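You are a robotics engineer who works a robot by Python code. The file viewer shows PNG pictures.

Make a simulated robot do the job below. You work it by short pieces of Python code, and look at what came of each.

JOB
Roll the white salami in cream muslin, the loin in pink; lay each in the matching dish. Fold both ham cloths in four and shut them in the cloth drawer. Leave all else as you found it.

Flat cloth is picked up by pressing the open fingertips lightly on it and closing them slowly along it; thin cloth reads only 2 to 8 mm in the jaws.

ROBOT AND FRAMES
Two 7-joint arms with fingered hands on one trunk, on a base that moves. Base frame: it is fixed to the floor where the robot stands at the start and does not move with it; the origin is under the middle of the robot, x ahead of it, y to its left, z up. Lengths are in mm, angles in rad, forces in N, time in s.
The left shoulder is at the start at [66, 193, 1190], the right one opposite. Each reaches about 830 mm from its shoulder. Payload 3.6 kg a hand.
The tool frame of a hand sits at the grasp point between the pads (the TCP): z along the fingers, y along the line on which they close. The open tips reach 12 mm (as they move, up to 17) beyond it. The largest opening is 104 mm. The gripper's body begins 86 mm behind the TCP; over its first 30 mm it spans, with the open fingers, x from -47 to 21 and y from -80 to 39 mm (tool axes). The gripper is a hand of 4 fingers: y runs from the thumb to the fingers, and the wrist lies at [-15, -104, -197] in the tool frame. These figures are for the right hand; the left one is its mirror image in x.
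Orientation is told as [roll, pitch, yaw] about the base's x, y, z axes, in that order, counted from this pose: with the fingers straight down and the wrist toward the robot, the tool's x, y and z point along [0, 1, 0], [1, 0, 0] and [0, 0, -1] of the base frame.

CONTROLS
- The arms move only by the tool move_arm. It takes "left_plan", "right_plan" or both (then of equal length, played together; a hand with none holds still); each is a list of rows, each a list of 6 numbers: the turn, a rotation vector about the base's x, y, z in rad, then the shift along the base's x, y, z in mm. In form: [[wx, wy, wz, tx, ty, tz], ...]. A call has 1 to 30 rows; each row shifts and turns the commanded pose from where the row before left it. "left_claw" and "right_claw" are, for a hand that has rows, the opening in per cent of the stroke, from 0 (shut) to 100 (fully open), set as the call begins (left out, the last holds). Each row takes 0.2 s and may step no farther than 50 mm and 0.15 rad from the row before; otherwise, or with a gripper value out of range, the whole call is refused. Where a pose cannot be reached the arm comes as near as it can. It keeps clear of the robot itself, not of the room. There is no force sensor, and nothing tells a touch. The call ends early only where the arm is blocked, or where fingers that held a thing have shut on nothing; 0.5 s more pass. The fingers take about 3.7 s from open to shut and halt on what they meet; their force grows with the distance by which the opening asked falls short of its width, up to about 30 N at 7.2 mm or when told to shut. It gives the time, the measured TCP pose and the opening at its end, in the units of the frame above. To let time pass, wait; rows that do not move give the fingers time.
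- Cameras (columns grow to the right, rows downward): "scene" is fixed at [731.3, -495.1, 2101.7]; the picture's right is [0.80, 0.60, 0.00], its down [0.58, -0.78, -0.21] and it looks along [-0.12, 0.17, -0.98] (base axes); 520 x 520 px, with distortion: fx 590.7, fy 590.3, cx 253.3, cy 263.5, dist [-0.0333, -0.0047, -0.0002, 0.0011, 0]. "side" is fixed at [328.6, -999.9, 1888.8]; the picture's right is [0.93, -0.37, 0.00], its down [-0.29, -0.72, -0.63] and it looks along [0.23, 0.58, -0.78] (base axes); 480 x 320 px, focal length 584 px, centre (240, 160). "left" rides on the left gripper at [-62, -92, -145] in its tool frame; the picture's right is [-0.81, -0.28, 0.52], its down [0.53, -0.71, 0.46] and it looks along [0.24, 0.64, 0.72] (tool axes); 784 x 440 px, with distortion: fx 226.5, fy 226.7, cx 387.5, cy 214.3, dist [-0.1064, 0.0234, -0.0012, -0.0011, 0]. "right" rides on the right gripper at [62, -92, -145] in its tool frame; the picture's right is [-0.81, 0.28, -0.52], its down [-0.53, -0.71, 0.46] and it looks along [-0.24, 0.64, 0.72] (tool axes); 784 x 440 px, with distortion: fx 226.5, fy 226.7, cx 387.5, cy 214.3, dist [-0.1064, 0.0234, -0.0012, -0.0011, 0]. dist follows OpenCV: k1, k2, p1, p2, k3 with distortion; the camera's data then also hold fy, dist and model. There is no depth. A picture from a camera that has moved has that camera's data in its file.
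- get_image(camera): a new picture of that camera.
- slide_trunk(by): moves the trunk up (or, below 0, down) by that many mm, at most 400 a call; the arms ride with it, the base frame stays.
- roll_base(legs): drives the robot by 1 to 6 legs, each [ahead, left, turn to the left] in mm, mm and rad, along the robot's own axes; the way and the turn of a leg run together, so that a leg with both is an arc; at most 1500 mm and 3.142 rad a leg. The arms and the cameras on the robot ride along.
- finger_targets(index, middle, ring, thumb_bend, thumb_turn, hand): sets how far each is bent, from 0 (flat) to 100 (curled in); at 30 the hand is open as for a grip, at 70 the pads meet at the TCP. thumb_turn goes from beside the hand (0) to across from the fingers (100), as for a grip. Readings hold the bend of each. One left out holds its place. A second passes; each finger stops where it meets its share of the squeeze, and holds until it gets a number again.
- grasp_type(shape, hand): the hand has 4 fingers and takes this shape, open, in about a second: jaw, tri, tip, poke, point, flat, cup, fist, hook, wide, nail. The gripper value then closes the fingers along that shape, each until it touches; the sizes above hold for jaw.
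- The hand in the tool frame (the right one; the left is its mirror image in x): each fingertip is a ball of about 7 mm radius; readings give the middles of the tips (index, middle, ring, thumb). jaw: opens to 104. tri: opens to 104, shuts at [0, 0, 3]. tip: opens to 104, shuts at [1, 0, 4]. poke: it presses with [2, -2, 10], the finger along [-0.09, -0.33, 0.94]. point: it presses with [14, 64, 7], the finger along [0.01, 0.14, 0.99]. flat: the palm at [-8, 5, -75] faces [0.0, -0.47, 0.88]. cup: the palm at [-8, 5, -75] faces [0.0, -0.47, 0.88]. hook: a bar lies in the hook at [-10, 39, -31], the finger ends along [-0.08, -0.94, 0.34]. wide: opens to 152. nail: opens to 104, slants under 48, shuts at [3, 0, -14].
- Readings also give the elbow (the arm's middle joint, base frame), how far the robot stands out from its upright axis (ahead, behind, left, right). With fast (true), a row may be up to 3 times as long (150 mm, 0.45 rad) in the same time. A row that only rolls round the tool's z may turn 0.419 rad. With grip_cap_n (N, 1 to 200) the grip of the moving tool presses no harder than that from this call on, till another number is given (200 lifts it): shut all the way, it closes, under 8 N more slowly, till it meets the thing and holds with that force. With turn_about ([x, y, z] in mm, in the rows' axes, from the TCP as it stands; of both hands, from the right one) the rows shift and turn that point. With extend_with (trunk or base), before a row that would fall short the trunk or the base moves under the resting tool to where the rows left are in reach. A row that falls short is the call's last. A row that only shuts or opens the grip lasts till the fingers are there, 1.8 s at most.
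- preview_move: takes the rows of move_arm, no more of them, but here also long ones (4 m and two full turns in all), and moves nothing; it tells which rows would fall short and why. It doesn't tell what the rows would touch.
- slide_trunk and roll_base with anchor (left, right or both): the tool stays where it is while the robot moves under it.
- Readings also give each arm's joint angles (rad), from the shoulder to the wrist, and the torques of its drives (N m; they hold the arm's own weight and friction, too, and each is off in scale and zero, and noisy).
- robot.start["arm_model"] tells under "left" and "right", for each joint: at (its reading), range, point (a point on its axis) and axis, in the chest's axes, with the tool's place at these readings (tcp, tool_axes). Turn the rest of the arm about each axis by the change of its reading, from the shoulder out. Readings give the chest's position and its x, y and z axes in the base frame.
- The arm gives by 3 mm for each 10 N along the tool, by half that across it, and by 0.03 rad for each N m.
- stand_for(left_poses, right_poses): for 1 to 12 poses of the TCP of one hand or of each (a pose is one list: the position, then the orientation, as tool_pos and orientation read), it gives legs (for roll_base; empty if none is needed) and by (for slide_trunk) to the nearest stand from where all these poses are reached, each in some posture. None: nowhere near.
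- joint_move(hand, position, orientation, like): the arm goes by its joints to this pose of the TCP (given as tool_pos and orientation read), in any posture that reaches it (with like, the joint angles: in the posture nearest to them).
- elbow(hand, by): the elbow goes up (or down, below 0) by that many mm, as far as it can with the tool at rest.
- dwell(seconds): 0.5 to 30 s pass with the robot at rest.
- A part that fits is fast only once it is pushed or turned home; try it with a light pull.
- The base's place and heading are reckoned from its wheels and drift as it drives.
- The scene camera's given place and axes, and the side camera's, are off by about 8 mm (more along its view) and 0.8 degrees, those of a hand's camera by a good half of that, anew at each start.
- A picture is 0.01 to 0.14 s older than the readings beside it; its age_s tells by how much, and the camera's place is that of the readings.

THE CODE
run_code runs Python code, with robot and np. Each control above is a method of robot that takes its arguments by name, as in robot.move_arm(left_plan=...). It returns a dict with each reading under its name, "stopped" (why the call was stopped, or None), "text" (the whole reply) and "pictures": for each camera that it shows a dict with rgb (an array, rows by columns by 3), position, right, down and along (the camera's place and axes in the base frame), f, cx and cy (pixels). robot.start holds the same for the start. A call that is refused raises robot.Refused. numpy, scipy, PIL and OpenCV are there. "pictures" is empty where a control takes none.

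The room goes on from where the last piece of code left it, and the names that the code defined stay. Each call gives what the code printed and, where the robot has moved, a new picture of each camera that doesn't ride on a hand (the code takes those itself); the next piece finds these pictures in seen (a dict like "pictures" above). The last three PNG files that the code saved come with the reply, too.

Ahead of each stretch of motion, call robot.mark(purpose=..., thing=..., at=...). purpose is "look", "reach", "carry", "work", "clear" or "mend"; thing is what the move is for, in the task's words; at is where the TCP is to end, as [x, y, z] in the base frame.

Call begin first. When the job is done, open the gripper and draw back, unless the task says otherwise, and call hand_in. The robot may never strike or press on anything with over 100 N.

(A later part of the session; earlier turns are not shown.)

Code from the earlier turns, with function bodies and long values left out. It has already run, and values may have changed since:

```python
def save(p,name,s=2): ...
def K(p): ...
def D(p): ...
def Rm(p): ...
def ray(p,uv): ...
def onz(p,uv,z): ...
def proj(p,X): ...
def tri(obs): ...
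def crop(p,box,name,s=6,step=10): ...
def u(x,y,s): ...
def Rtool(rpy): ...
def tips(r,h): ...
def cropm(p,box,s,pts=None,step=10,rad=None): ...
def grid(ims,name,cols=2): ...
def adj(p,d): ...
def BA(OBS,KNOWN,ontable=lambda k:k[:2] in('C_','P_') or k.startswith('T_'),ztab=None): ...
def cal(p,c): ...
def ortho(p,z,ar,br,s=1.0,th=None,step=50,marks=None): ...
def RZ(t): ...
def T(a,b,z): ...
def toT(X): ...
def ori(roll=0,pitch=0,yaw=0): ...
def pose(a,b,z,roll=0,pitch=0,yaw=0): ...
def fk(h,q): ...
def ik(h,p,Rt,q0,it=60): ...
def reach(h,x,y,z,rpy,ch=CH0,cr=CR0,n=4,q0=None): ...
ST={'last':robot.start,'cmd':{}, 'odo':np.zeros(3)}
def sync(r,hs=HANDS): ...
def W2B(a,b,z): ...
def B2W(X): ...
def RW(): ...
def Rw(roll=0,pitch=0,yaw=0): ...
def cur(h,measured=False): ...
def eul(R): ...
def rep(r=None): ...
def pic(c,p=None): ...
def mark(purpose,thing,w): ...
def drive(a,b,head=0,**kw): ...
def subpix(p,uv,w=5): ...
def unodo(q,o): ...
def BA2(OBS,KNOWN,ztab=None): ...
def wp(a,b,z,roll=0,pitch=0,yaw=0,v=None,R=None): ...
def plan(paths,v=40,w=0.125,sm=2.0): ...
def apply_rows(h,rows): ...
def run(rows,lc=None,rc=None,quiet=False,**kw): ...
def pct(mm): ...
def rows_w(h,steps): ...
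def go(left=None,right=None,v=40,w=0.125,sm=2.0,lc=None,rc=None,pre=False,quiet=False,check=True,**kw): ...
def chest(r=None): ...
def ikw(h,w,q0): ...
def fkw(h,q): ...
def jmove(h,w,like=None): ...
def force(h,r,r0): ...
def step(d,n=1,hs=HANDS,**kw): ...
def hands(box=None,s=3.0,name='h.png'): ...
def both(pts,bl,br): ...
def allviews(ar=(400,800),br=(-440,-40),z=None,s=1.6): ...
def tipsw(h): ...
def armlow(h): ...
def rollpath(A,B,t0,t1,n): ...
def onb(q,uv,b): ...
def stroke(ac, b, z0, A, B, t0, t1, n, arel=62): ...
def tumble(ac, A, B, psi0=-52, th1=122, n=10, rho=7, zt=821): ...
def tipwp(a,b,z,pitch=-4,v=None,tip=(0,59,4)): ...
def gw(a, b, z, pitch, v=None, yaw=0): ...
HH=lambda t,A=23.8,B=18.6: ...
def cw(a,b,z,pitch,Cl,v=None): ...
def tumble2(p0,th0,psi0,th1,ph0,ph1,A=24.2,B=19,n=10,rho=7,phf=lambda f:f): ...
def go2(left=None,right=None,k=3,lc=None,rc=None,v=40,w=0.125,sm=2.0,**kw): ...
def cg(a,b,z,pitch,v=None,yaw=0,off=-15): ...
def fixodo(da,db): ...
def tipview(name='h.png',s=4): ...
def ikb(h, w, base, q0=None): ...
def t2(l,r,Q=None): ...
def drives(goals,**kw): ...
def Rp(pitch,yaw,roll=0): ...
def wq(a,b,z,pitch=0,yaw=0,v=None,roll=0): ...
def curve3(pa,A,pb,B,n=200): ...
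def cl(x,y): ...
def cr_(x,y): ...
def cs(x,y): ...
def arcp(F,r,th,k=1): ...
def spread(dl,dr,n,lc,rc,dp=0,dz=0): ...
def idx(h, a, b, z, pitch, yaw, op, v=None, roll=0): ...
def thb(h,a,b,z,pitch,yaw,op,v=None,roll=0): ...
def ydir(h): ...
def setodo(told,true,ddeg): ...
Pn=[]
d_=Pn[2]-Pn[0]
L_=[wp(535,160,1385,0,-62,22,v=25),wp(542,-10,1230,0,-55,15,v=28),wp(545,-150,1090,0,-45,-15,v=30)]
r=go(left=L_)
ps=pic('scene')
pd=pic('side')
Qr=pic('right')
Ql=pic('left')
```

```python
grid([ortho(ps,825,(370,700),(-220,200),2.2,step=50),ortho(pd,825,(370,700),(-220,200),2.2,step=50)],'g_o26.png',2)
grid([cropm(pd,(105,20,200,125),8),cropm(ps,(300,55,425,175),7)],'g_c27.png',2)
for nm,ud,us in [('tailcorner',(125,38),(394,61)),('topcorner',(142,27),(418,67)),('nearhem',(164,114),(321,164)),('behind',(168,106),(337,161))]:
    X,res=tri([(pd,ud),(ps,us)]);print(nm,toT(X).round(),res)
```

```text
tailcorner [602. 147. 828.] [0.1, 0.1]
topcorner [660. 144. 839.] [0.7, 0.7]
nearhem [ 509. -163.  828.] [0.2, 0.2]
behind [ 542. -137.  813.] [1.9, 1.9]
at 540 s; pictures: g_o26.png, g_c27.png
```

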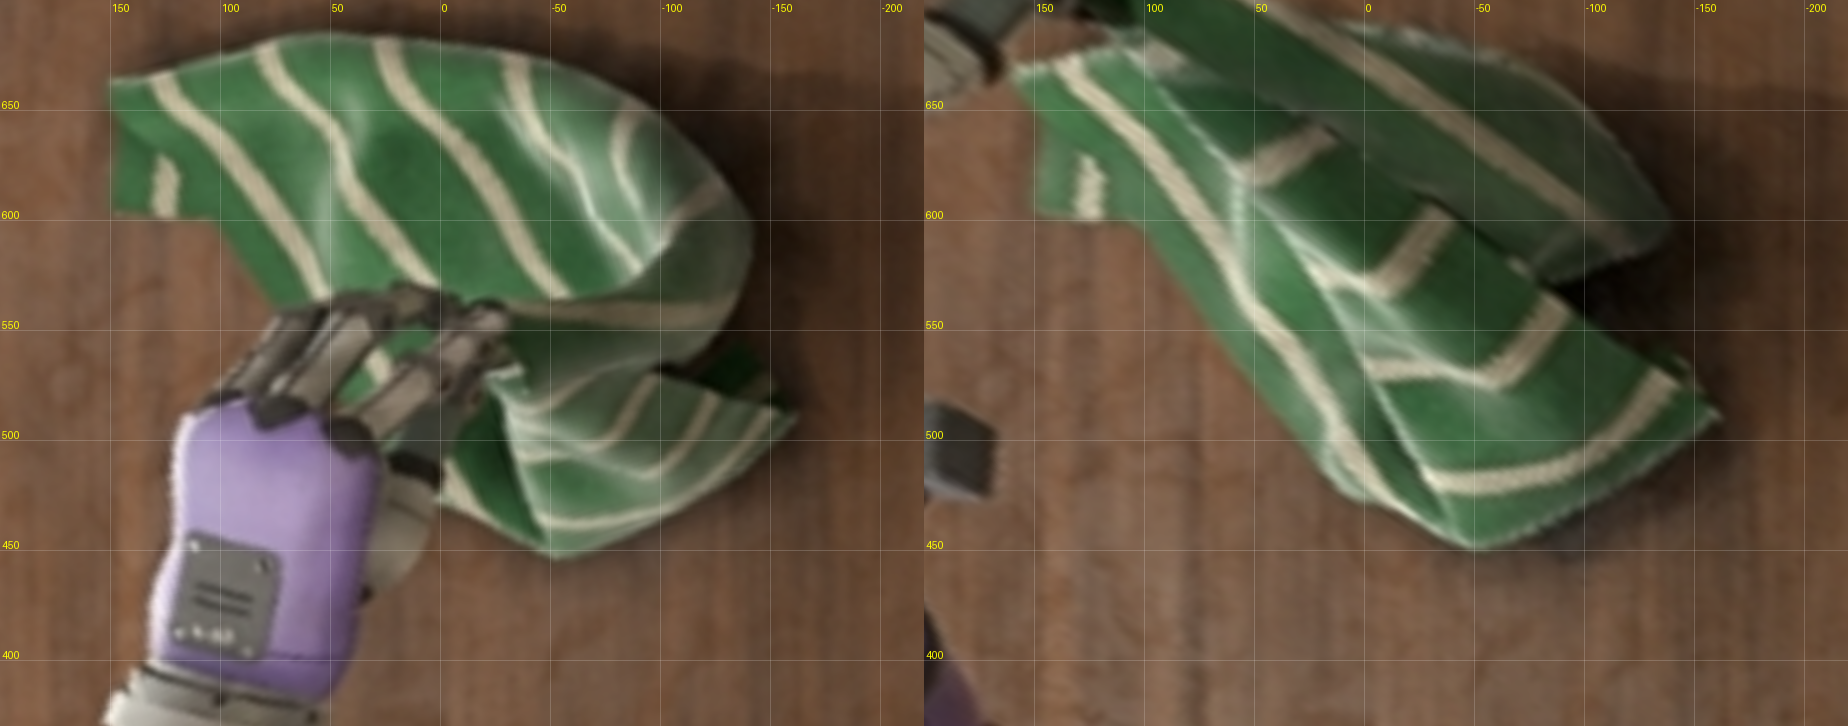

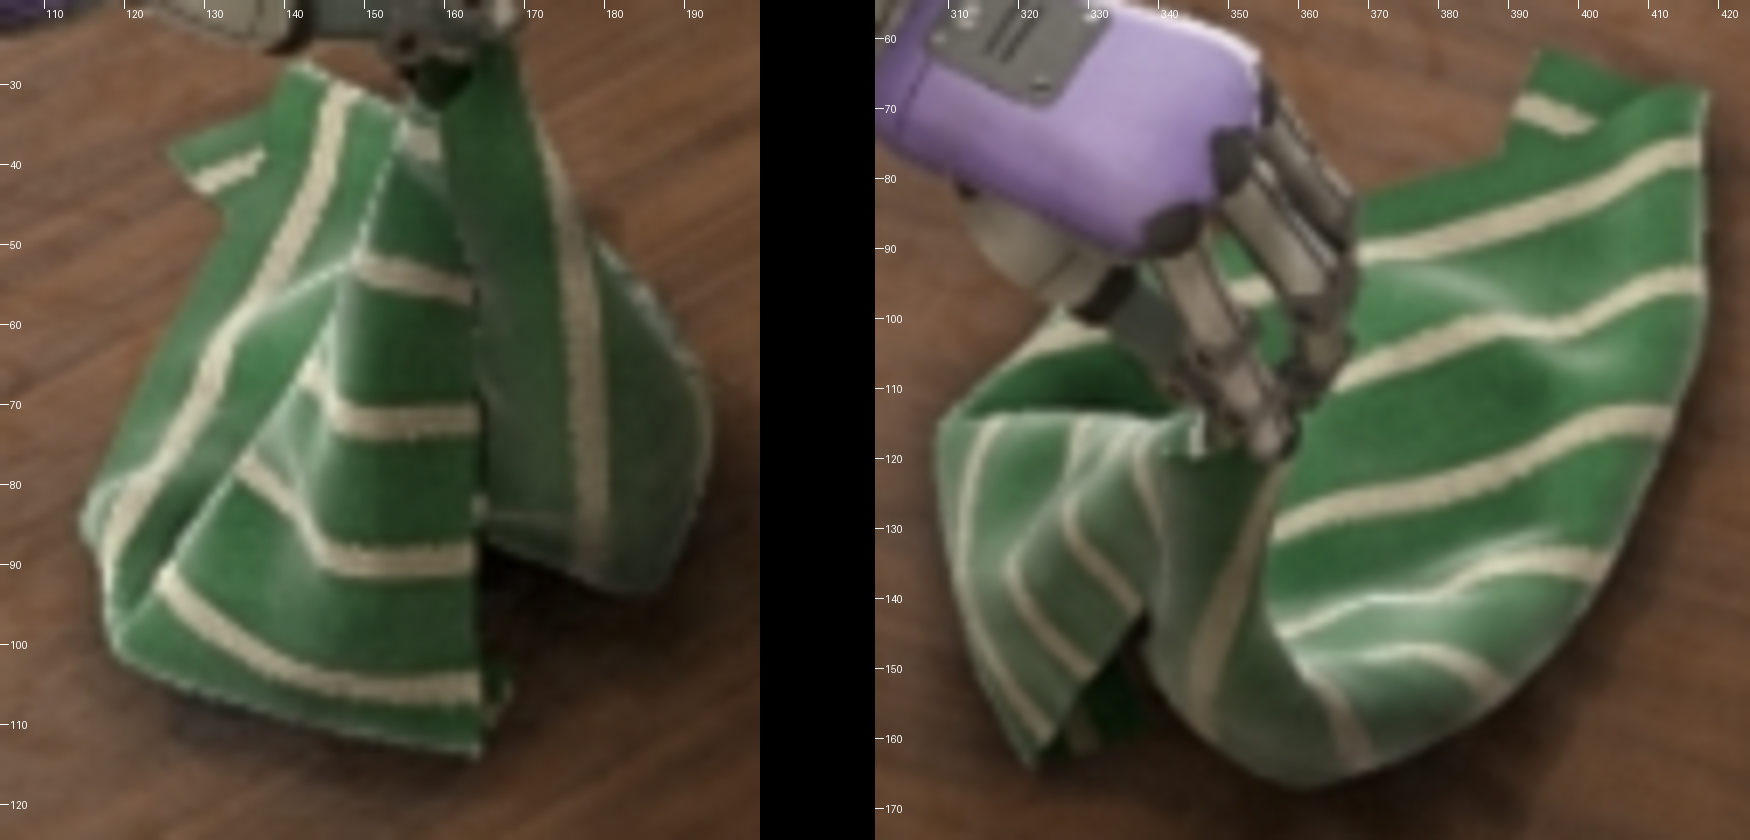

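```python
L_=[wp(545,-80,1058,0,-42,-10,v=28),wp(545,0,988,0,-32,-5,v=28),wp(543,55,915,0,-22,0,v=25),wp(540,72,872,0,-15,0,v=20)]
R_=[wp(440,-480,960,0,-28,50),wp(460,-420,955,0,-24,55),wp(475,-360,950,0,-20,60),wp(480,-330,945,0,-18,62)]
mark('work','green ham cloth',L_[-1][0])
r=go(left=L_,right=R_)
ps=pic('scene');pd=pic('side');Qr=pic('right');Ql=pic('left')
grid([ortho(ps,825,(370,740),(-220,200),2.1,step=50),ortho(Qr,825,(370,740),(-220,200),2.1,step=50)],'g_o28.png',2)
grid([cropm(pd,(90,10,210,125),7),cropm(Qr,(250,90,400,240),5.5)],'g_c29.png',2)
cropm(Ql,(250,100,650,440),2.5,step=50).save('g_c30.png')
```

```text
left [540.   72.4 871.4] [  0.1 -15.1  -0.1] err [ 0.   0.4 -0.6] [ 0.1 -0.1 -0.1] open 0.0 bend [67.0, 71.0, 72.0, 70.0, 100.0] elbow [108. 135. 977.]
right [ 480.2 -330.6  944.2] [  0.  -18.2  61.9] err [ 0.2 -0.6 -0.8] [ 0.2 -0.1 -0.1] open 37.8 bend [56.0, 56.0, 56.0, 55.0, 100.0] elbow [ 180. -622. 1017.]
t 543.0 base [ -71.6 -252.2] -0.3 chest [ -27.2 -252.7 1201.7] tilt 24.3
at 543 s; pictures: scene, side, g_o28.png, g_c29.png, g_c30.png
```

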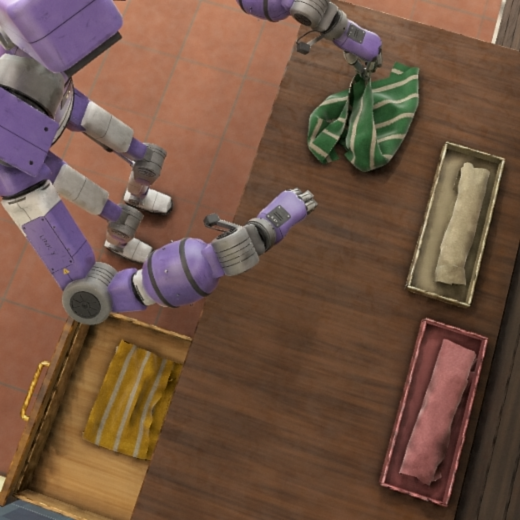

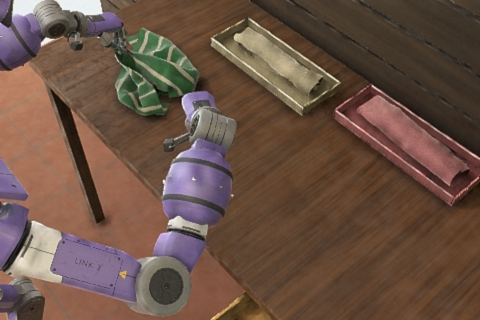

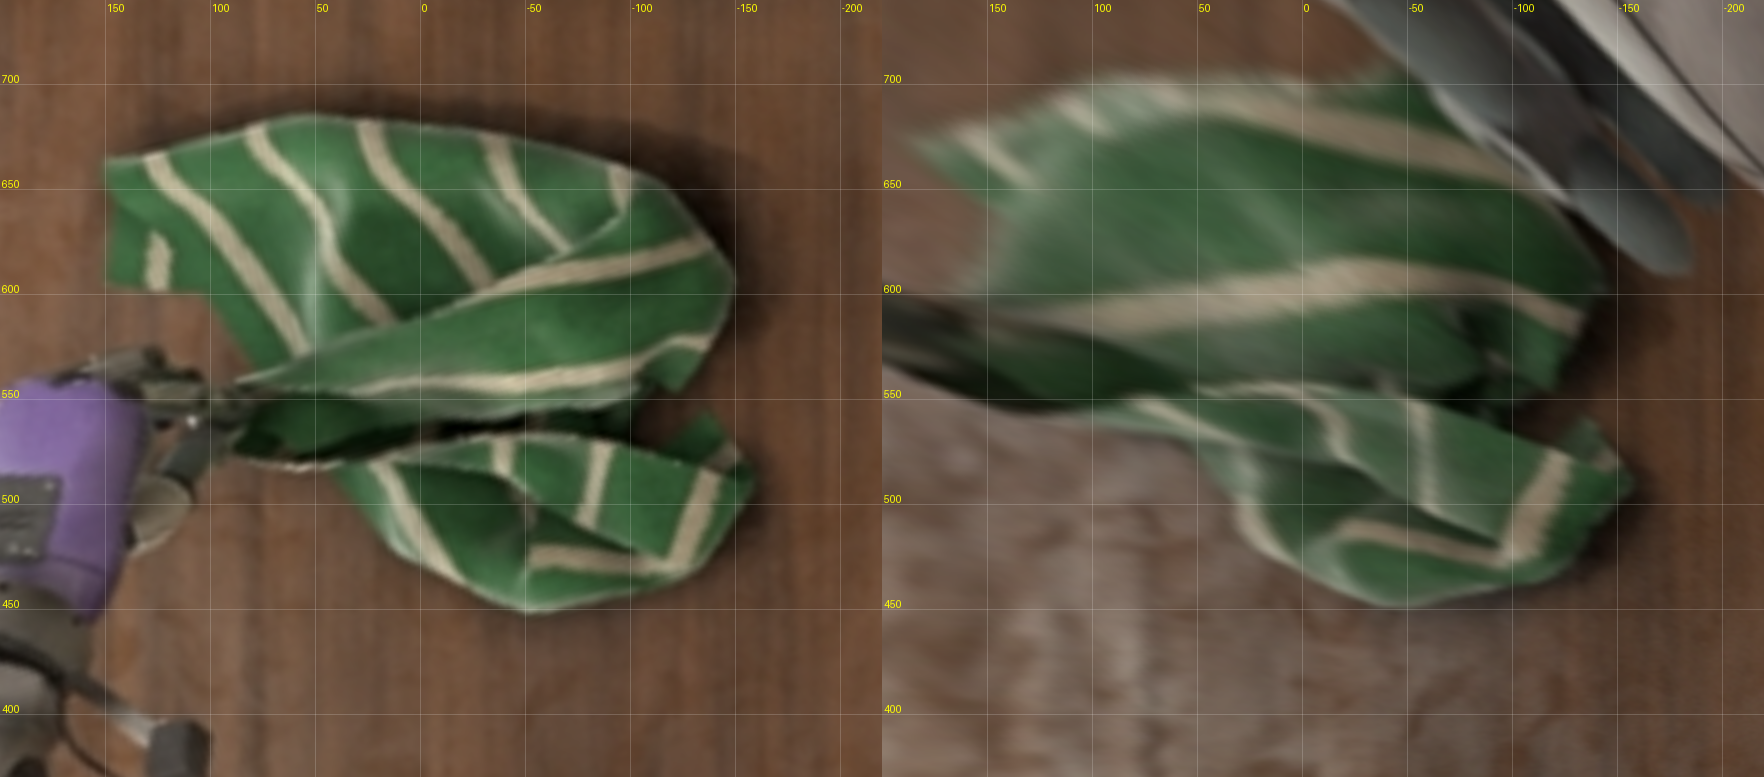

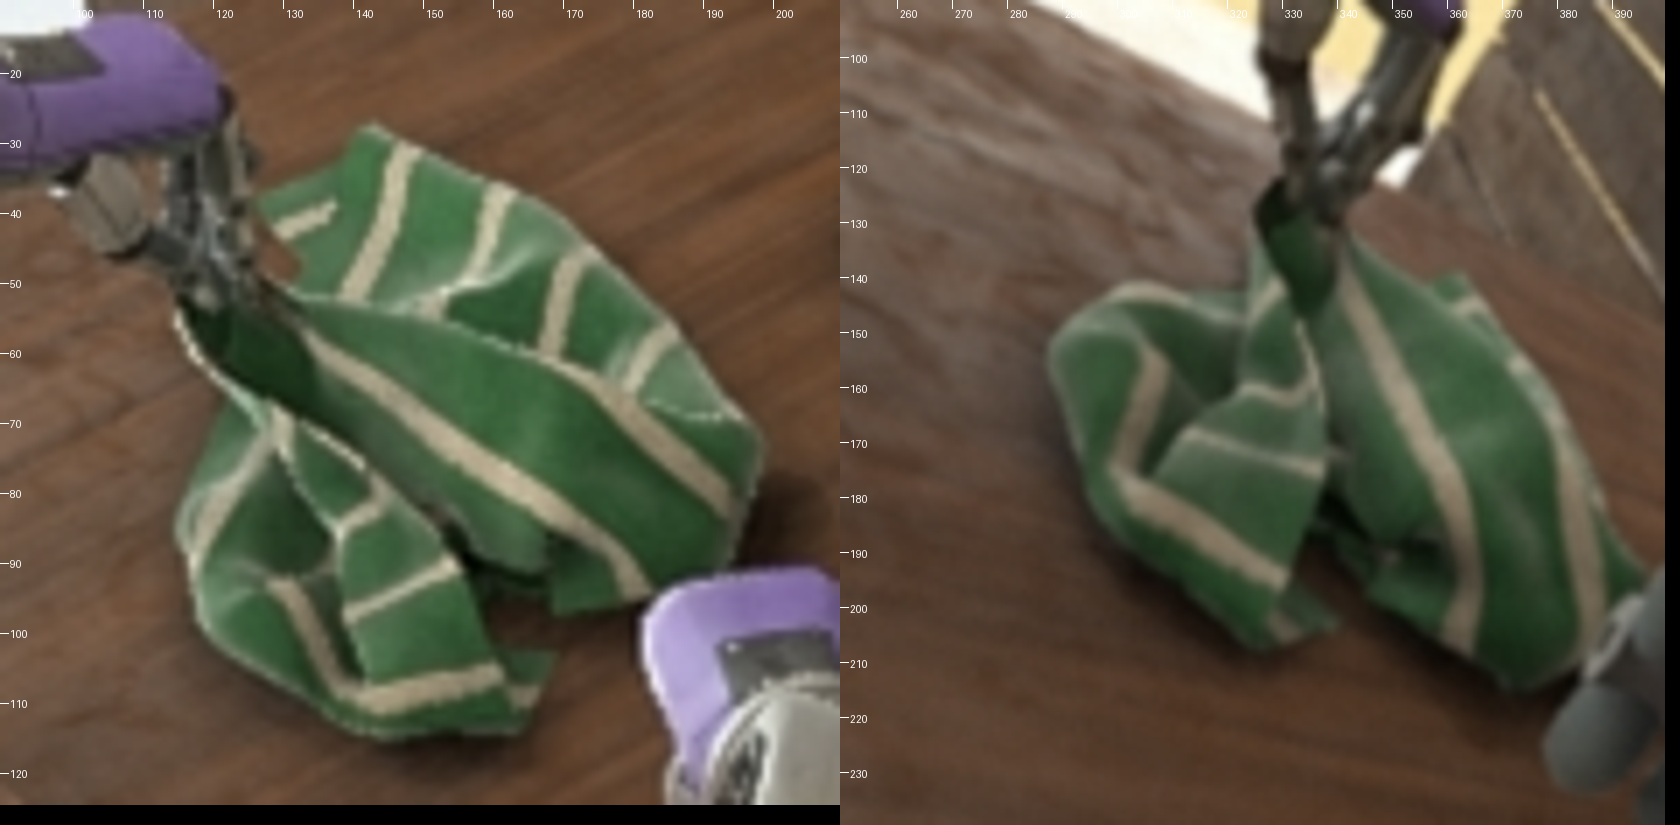

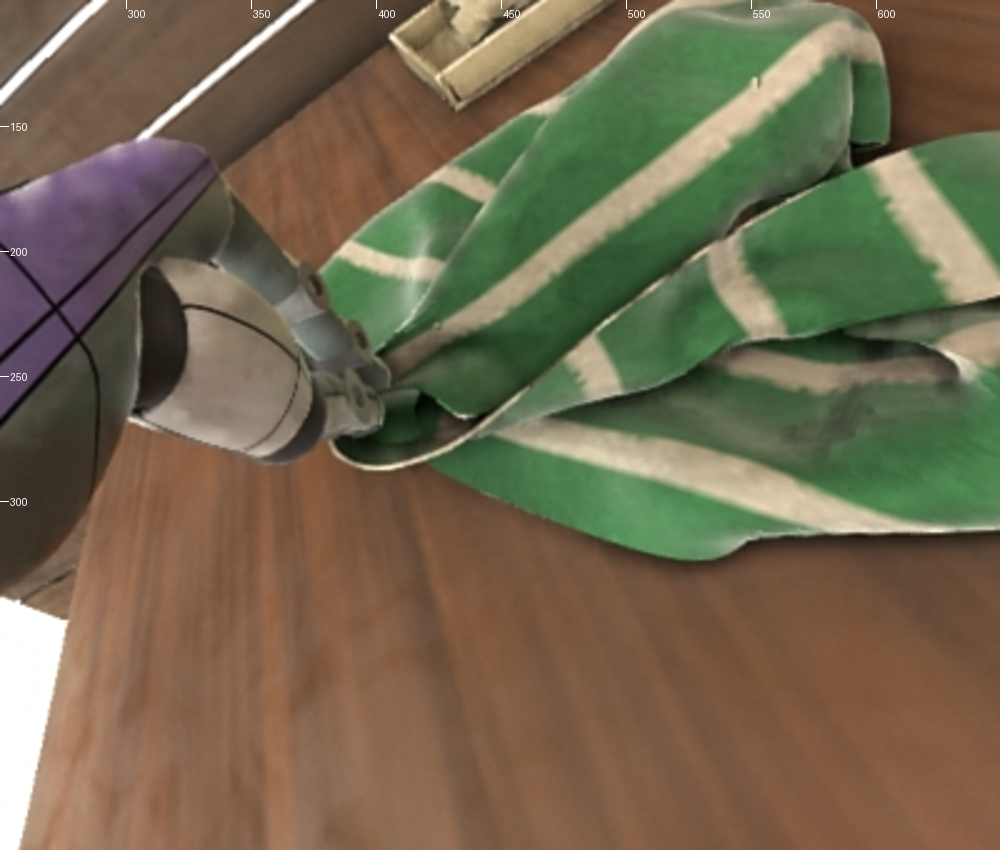

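```python
L_=[wp(535,5,1000,0,-30,-5,v=32),wp(525,-85,1115,0,-42,-12,v=32),wp(515,-125,1190,0,-45,-20,v=22)]
mark('mend','green ham cloth',L_[-1][0])
r=go(left=L_,sm=3)
ps=pic('scene');pd=pic('side');Qr=pic('right');Ql=pic('left')
grid([cropm(pd,(90,0,210,125),6.5),cropm(Qr,(250,40,430,240),4.5)],'g_c31.png',2)
cropm(ps,(280,40,440,190),6).save('g_c32.png')
```

```text
left [ 515.3 -124.8 1189.8] [ -0.1 -44.9 -20.1] err [ 0.3  0.2 -0.2] [-0.   0.1 -0.2] open 0.0 bend [68.0, 71.0, 72.0, 70.0, 100.0] elbow [ 206.   94. 1025.]
right [ 480.2 -330.6  944.3] [ -0.  -18.3  62. ] err [ 0.2 -0.6 -0.7] [ 0.2 -0.1  0. ] open 37.8 bend [56.0, 56.0, 56.0, 55.0, 100.0] elbow [ 180. -622. 1017.]
t 546.9 base [ -71.6 -252.2] -0.3 chest [ -27.  -252.5 1201.7] tilt 24.3
at 548 s; pictures: scene, side, g_c31.png, g_c32.png
```

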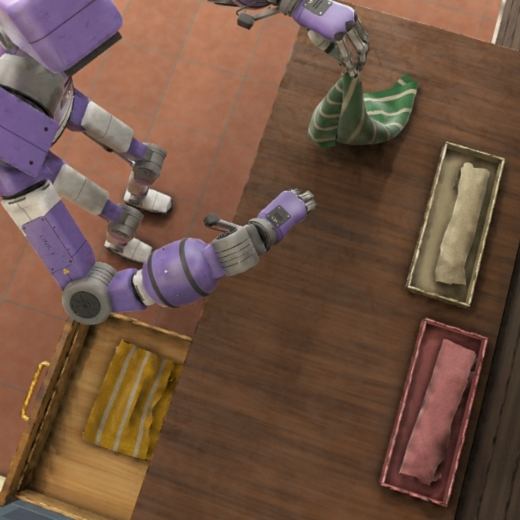

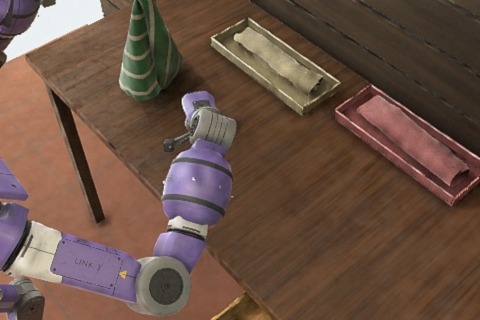

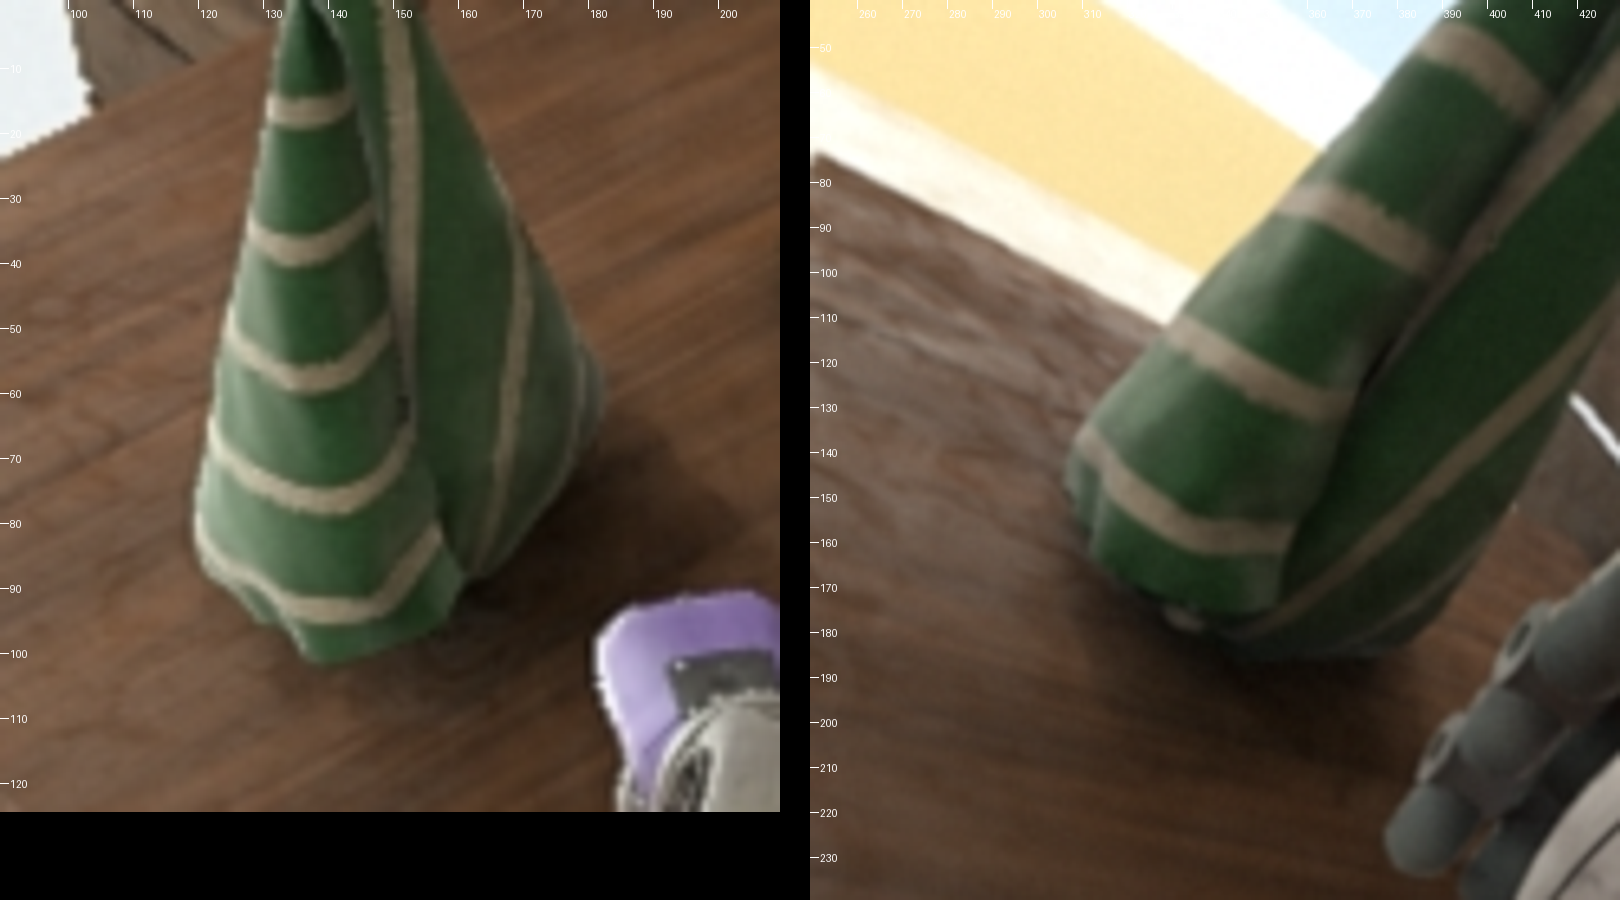

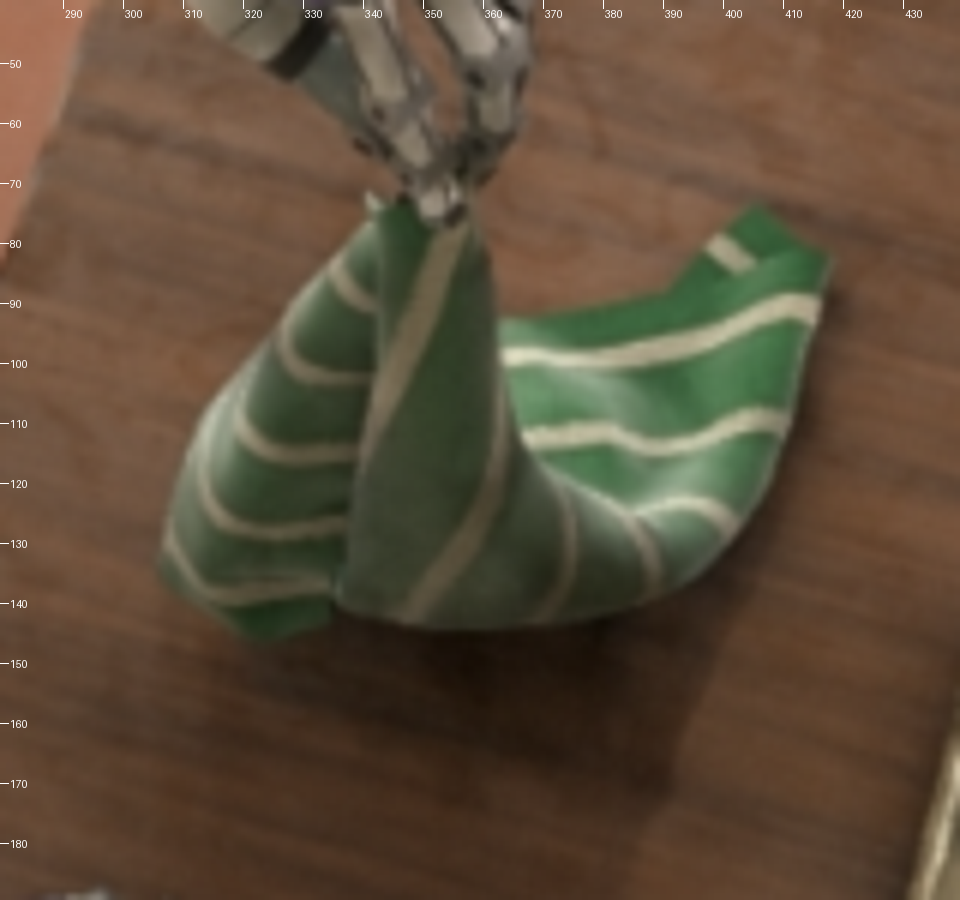

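```python
for nm,ur,ud,us in [('G4',(354,176),(159.5,91),(334.5,143)),('front',(330,173),(139,101),(323,146)),('s7end',(357,159),(156.5,81),(334.5,137))]:
    X,res=tri([(pd,ud),(Qr,ur),(ps,us)]);print(nm,toT(X).round(),res)
print(toT(onz(ps,(405.5,73),824)).round())
```

```text
G4 [ 527. -134.  882.] [6.0, 7.0, 4.8]
front [ 492. -126.  863.] [21.8, 10.7, 13.6]
s7end [ 522. -130.  910.] [1.3, 2.2, 1.7]
[637. 127. 824.]
at 548 s; pictures: none, as the robot has not moved
```

```python
L_=[wp(515,-115,1140,0,-43,-18,v=25),wp(518,10,1020,0,-32,-10,v=26),wp(515,140,905,0,-20,0,v=26)]
mark('mend','green ham cloth',L_[-1][0])
r=go(left=L_)
ps=pic('scene');pd=pic('side');Qr=pic('right');Ql=pic('left')
grid([ortho(ps,825,(370,740),(-220,200),2.1,step=50),ortho(Qr,825,(370,740),(-220,200),2.1,step=50)],'g_o33.png',2)
grid([cropm(pd,(90,10,210,125),7),cropm(Qr,(250,90,400,240),5.5)],'g_c34.png',2)
cropm(Ql,(250,50,700,440),2.5,step=50).save('g_c35.png')
```

```text
left [515.2 140.6 903.5] [ -0.  -19.7   0.1] err [ 0.2  0.6 -1.5] [-0.   0.3  0.1] open 0.0 bend [67.0, 71.0, 72.0, 70.0, 100.0] elbow [ 66. 173. 998.]
right [ 480.1 -330.7  944.3] [ -0.  -18.3  62. ] err [ 0.1 -0.7 -0.7] [ 0.2 -0.1  0. ] open 37.8 bend [56.0, 56.0, 56.0, 55.0, 100.0] elbow [ 180. -622. 1017.]
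t 552.1 base [ -71.7 -252.2] -0.3 chest [ -27.3 -252.6 1201.7] tilt 24.3
at 552 s; pictures: scene, side, g_o33.png, g_c34.png, g_c35.png
```

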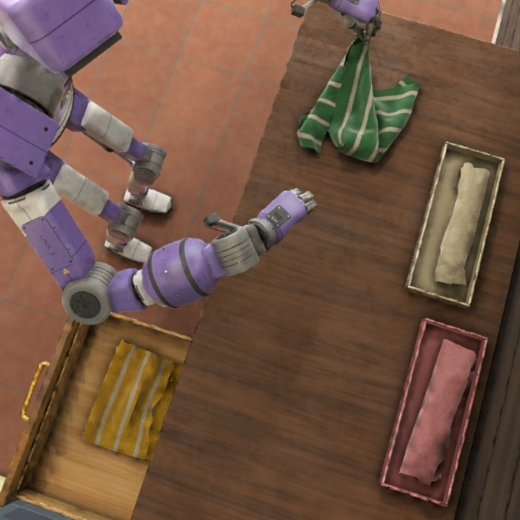

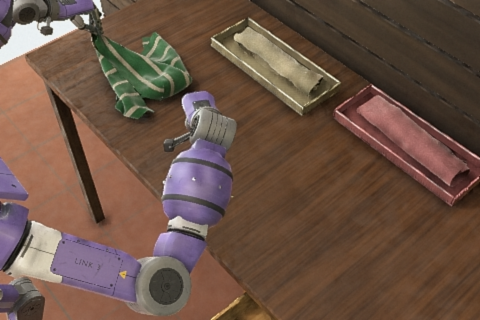

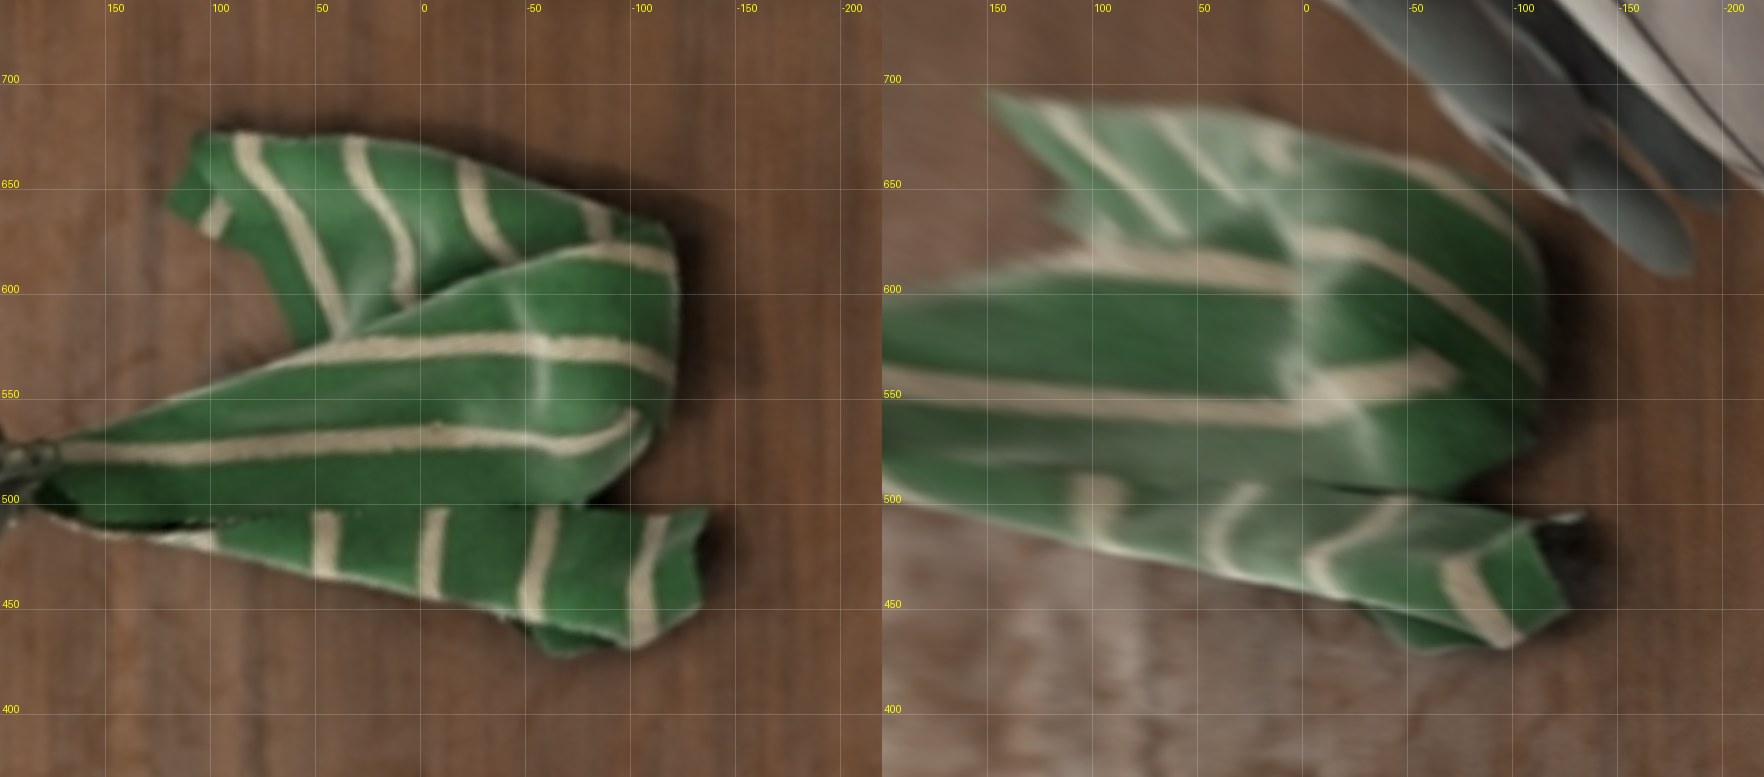

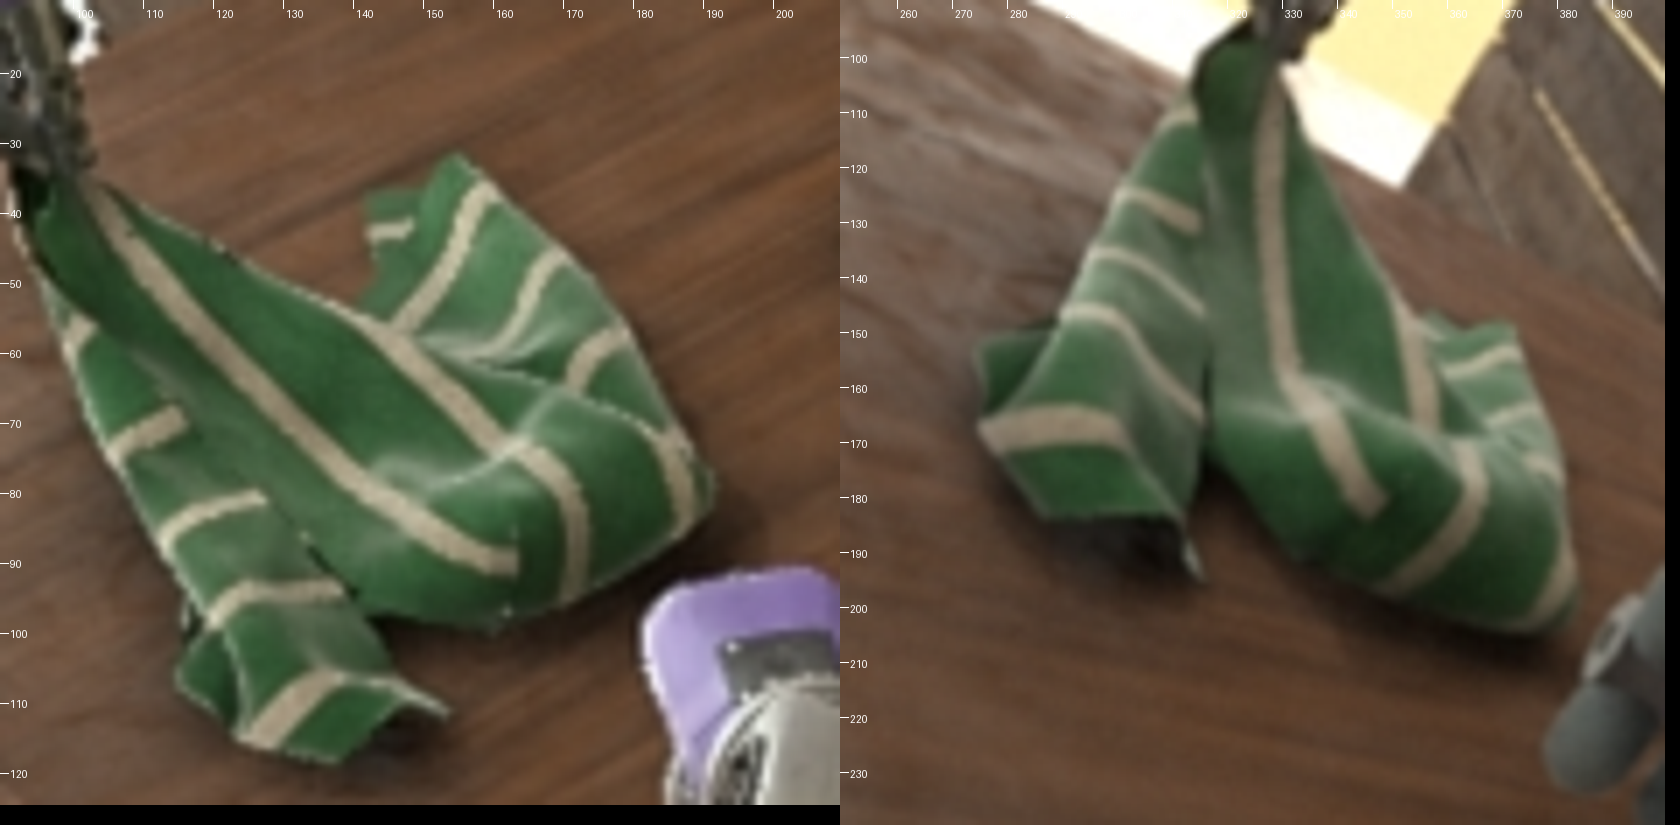

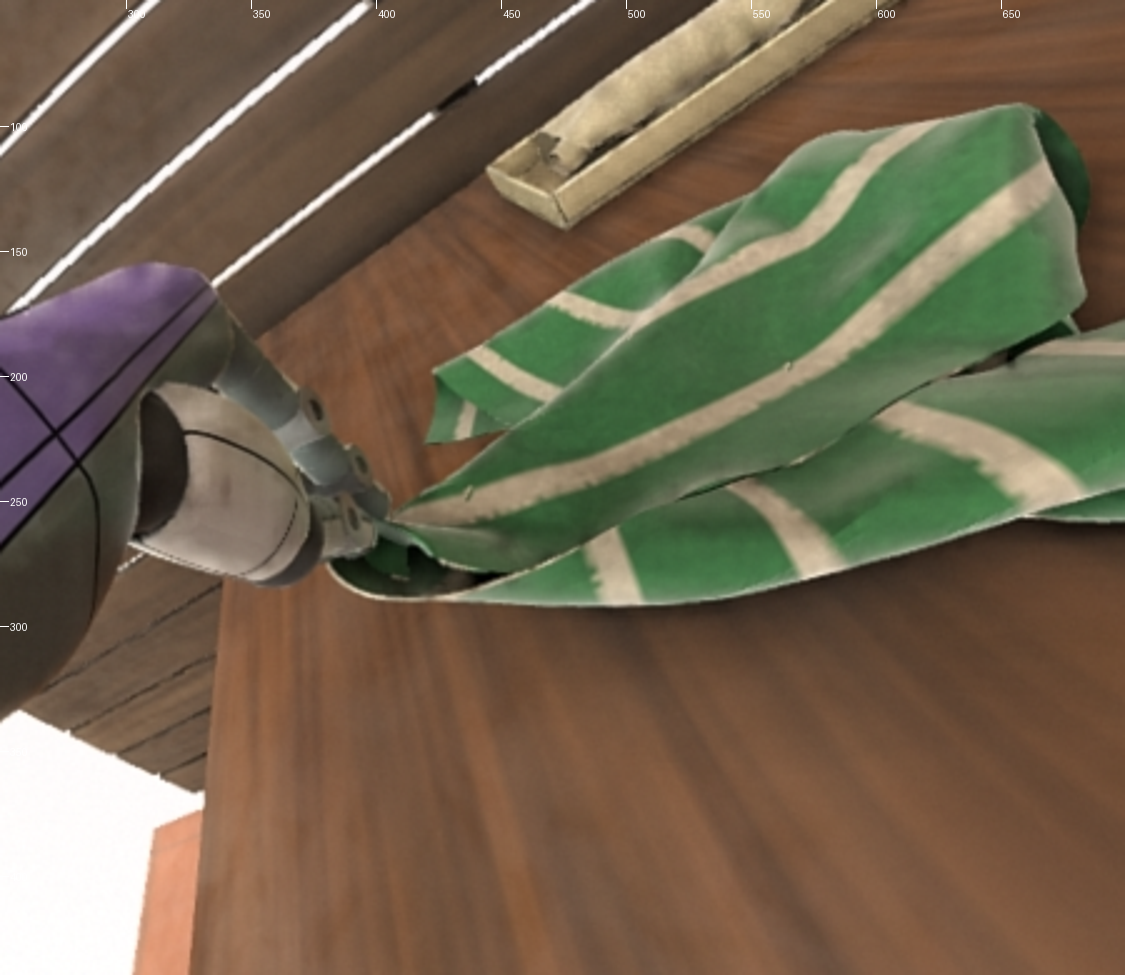

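```python
for nm,ur,ud,us in [('G4',(315.3,195),(153,111.5),(321,153)),('ridge hem',(310,183),(147,109),None),('foot',(286.5,183),(136,118.5),None),('s7 ridge',(299,167),(135,107),None),('s7 left',(276,169),(123.5,115),None),('s6 ridge',(295,147),(125,95),None),('s6 edge',(315,165),(138,93),None)]:
    ob=[(pd,ud),(Qr,ur)]+([(ps,us)] if us else [])
    X,res=tri(ob);print(nm,toT(X).round(),res)
    if us: print('  side+scene',toT(tri([(pd,ud),(ps,us)])[0]).round(),'right onz',toT(onz(Qr,ur,822)).round())
grid([cropm(ps,(290,105,340,165),14),cropm(Qr,(265,135,330,205),12)],'g_c36.png',2)
for y in (70,90,100):
    q,ep,er=ikw('right',wp(480,-100,830,0,1,y),ST['last']['right_joint angles']);print(y,q.round(2),ep,fkw('right',q)[2][3].round())
```

```text
G4 [ 499. -132.  820.] [1.6, 2.4, 3.4]
  side+scene [ 500. -130.  816.] right onz [ 498. -130.  822.]
ridge hem [ 477. -139.  848.] [0.4, 0.4]
foot [ 448. -130.  828.] [0.7, 0.7]
s7 ridge [ 457. -121.  856.] [0.9, 0.9]
s7 left [434. -94. 821.] [0.4, 0.4]
s6 ridge [453. -80. 864.] [3.7, 3.7]
s6 edge [497. -69. 838.] [1.4, 1.4]
70 [ 1.4 -0.1 -1.1  1.   1.  -1.1 -0.4] 0.09664754540506705 [ 255. -405. 1031.]
90 [ 1.5 -0.2 -1.   0.7  1.3 -1.1 -1. ] 0.043836065620764995 [ 264. -373. 1060.]
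100 [ 1.6 -0.3 -1.   0.3  1.4 -1.2 -1.3] 0.1252393335716027 [ 265. -333. 1093.]
at 552 s; pictures: g_c36.png
```

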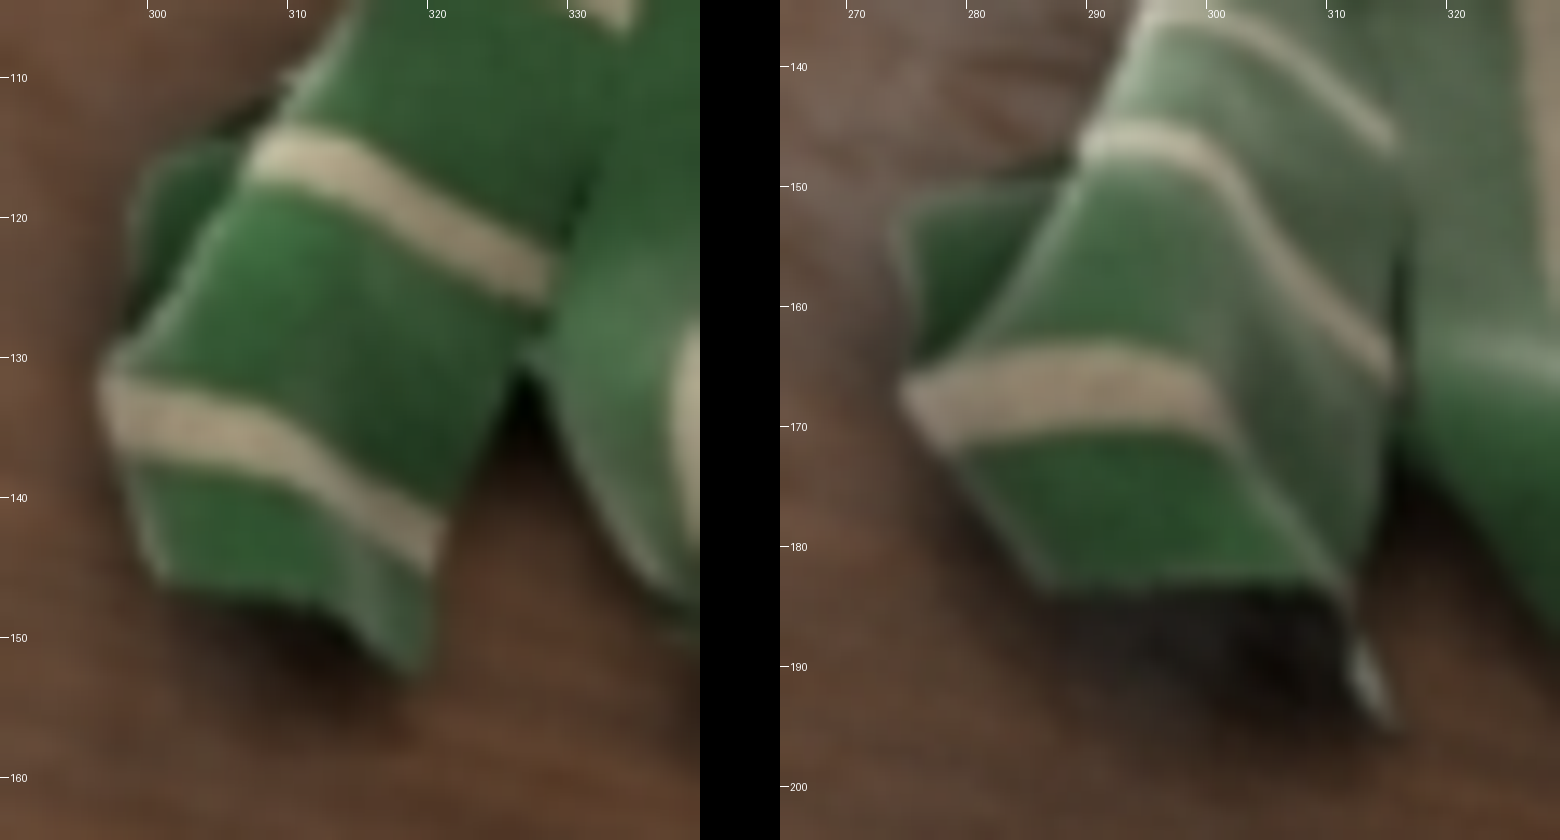

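```python
R_=[thb('right',478,-190,905,-8,78,31,v=30),thb('right',480,-126,872,1.5,88,31,v=25),thb('right',481,-124,838,1.5,88,31,v=10),thb('right',481,-124,827,1.5,88,31,v=5)]
L_=[wp(515,135,880,0,-18,0),wp(518,128,860,0,-16,0),wp(518,128,860,0,-16,0),wp(518,128,860,0,-16,0)]
mark('reach','green ham cloth corner',R_[-1][0])
r=go(left=L_,right=R_,rc=31)
print(tipsw('right'))
ps=pic('scene');pd=pic('side');Qr=pic('right');Ql=pic('left')
grid([cropm(Qr,(290,170,470,340),4.5,step=20),ortho(Qr,822,(400,560),(-190,-20),4.5,step=20)],'g_c37.png',2)
grid([cropm(Ql,(500,100,784,380),2.8,step=50),cropm(pd,(90,10,210,125),6.5)],'g_c38.png',2)
```

```text
left [517.6 128.4 859.3] [ -0.1 -15.9  -0.1] err [-0.4  0.4 -0.7] [-0.1  0.1 -0.1] open 0.0 bend [67.0, 71.0, 72.0, 70.0, 100.0] elbow [ 76. 160. 986.]
right [482.3 -99.9 832. ] [-0.1  1.1 88.2] err [0.5 0.9 2.6] [ 0.4 -0.1  0.2] open 31.9 bend [58.0, 58.0, 58.0, 58.0, 100.0] elbow [ 274. -383. 1076.]
t 556.1 base [ -71.7 -252.2] -0.3 chest [ -27.9 -252.8 1202. ] tilt 24.3
[[ 476.6  -77.6  827.5]
 [ 494.1  -77.4  826.9]
 [ 509.6  -77.2  831.5]
 [ 481.3 -123.3  829.2]]
at 556 s; pictures: scene, side, g_c37.png, g_c38.png
```

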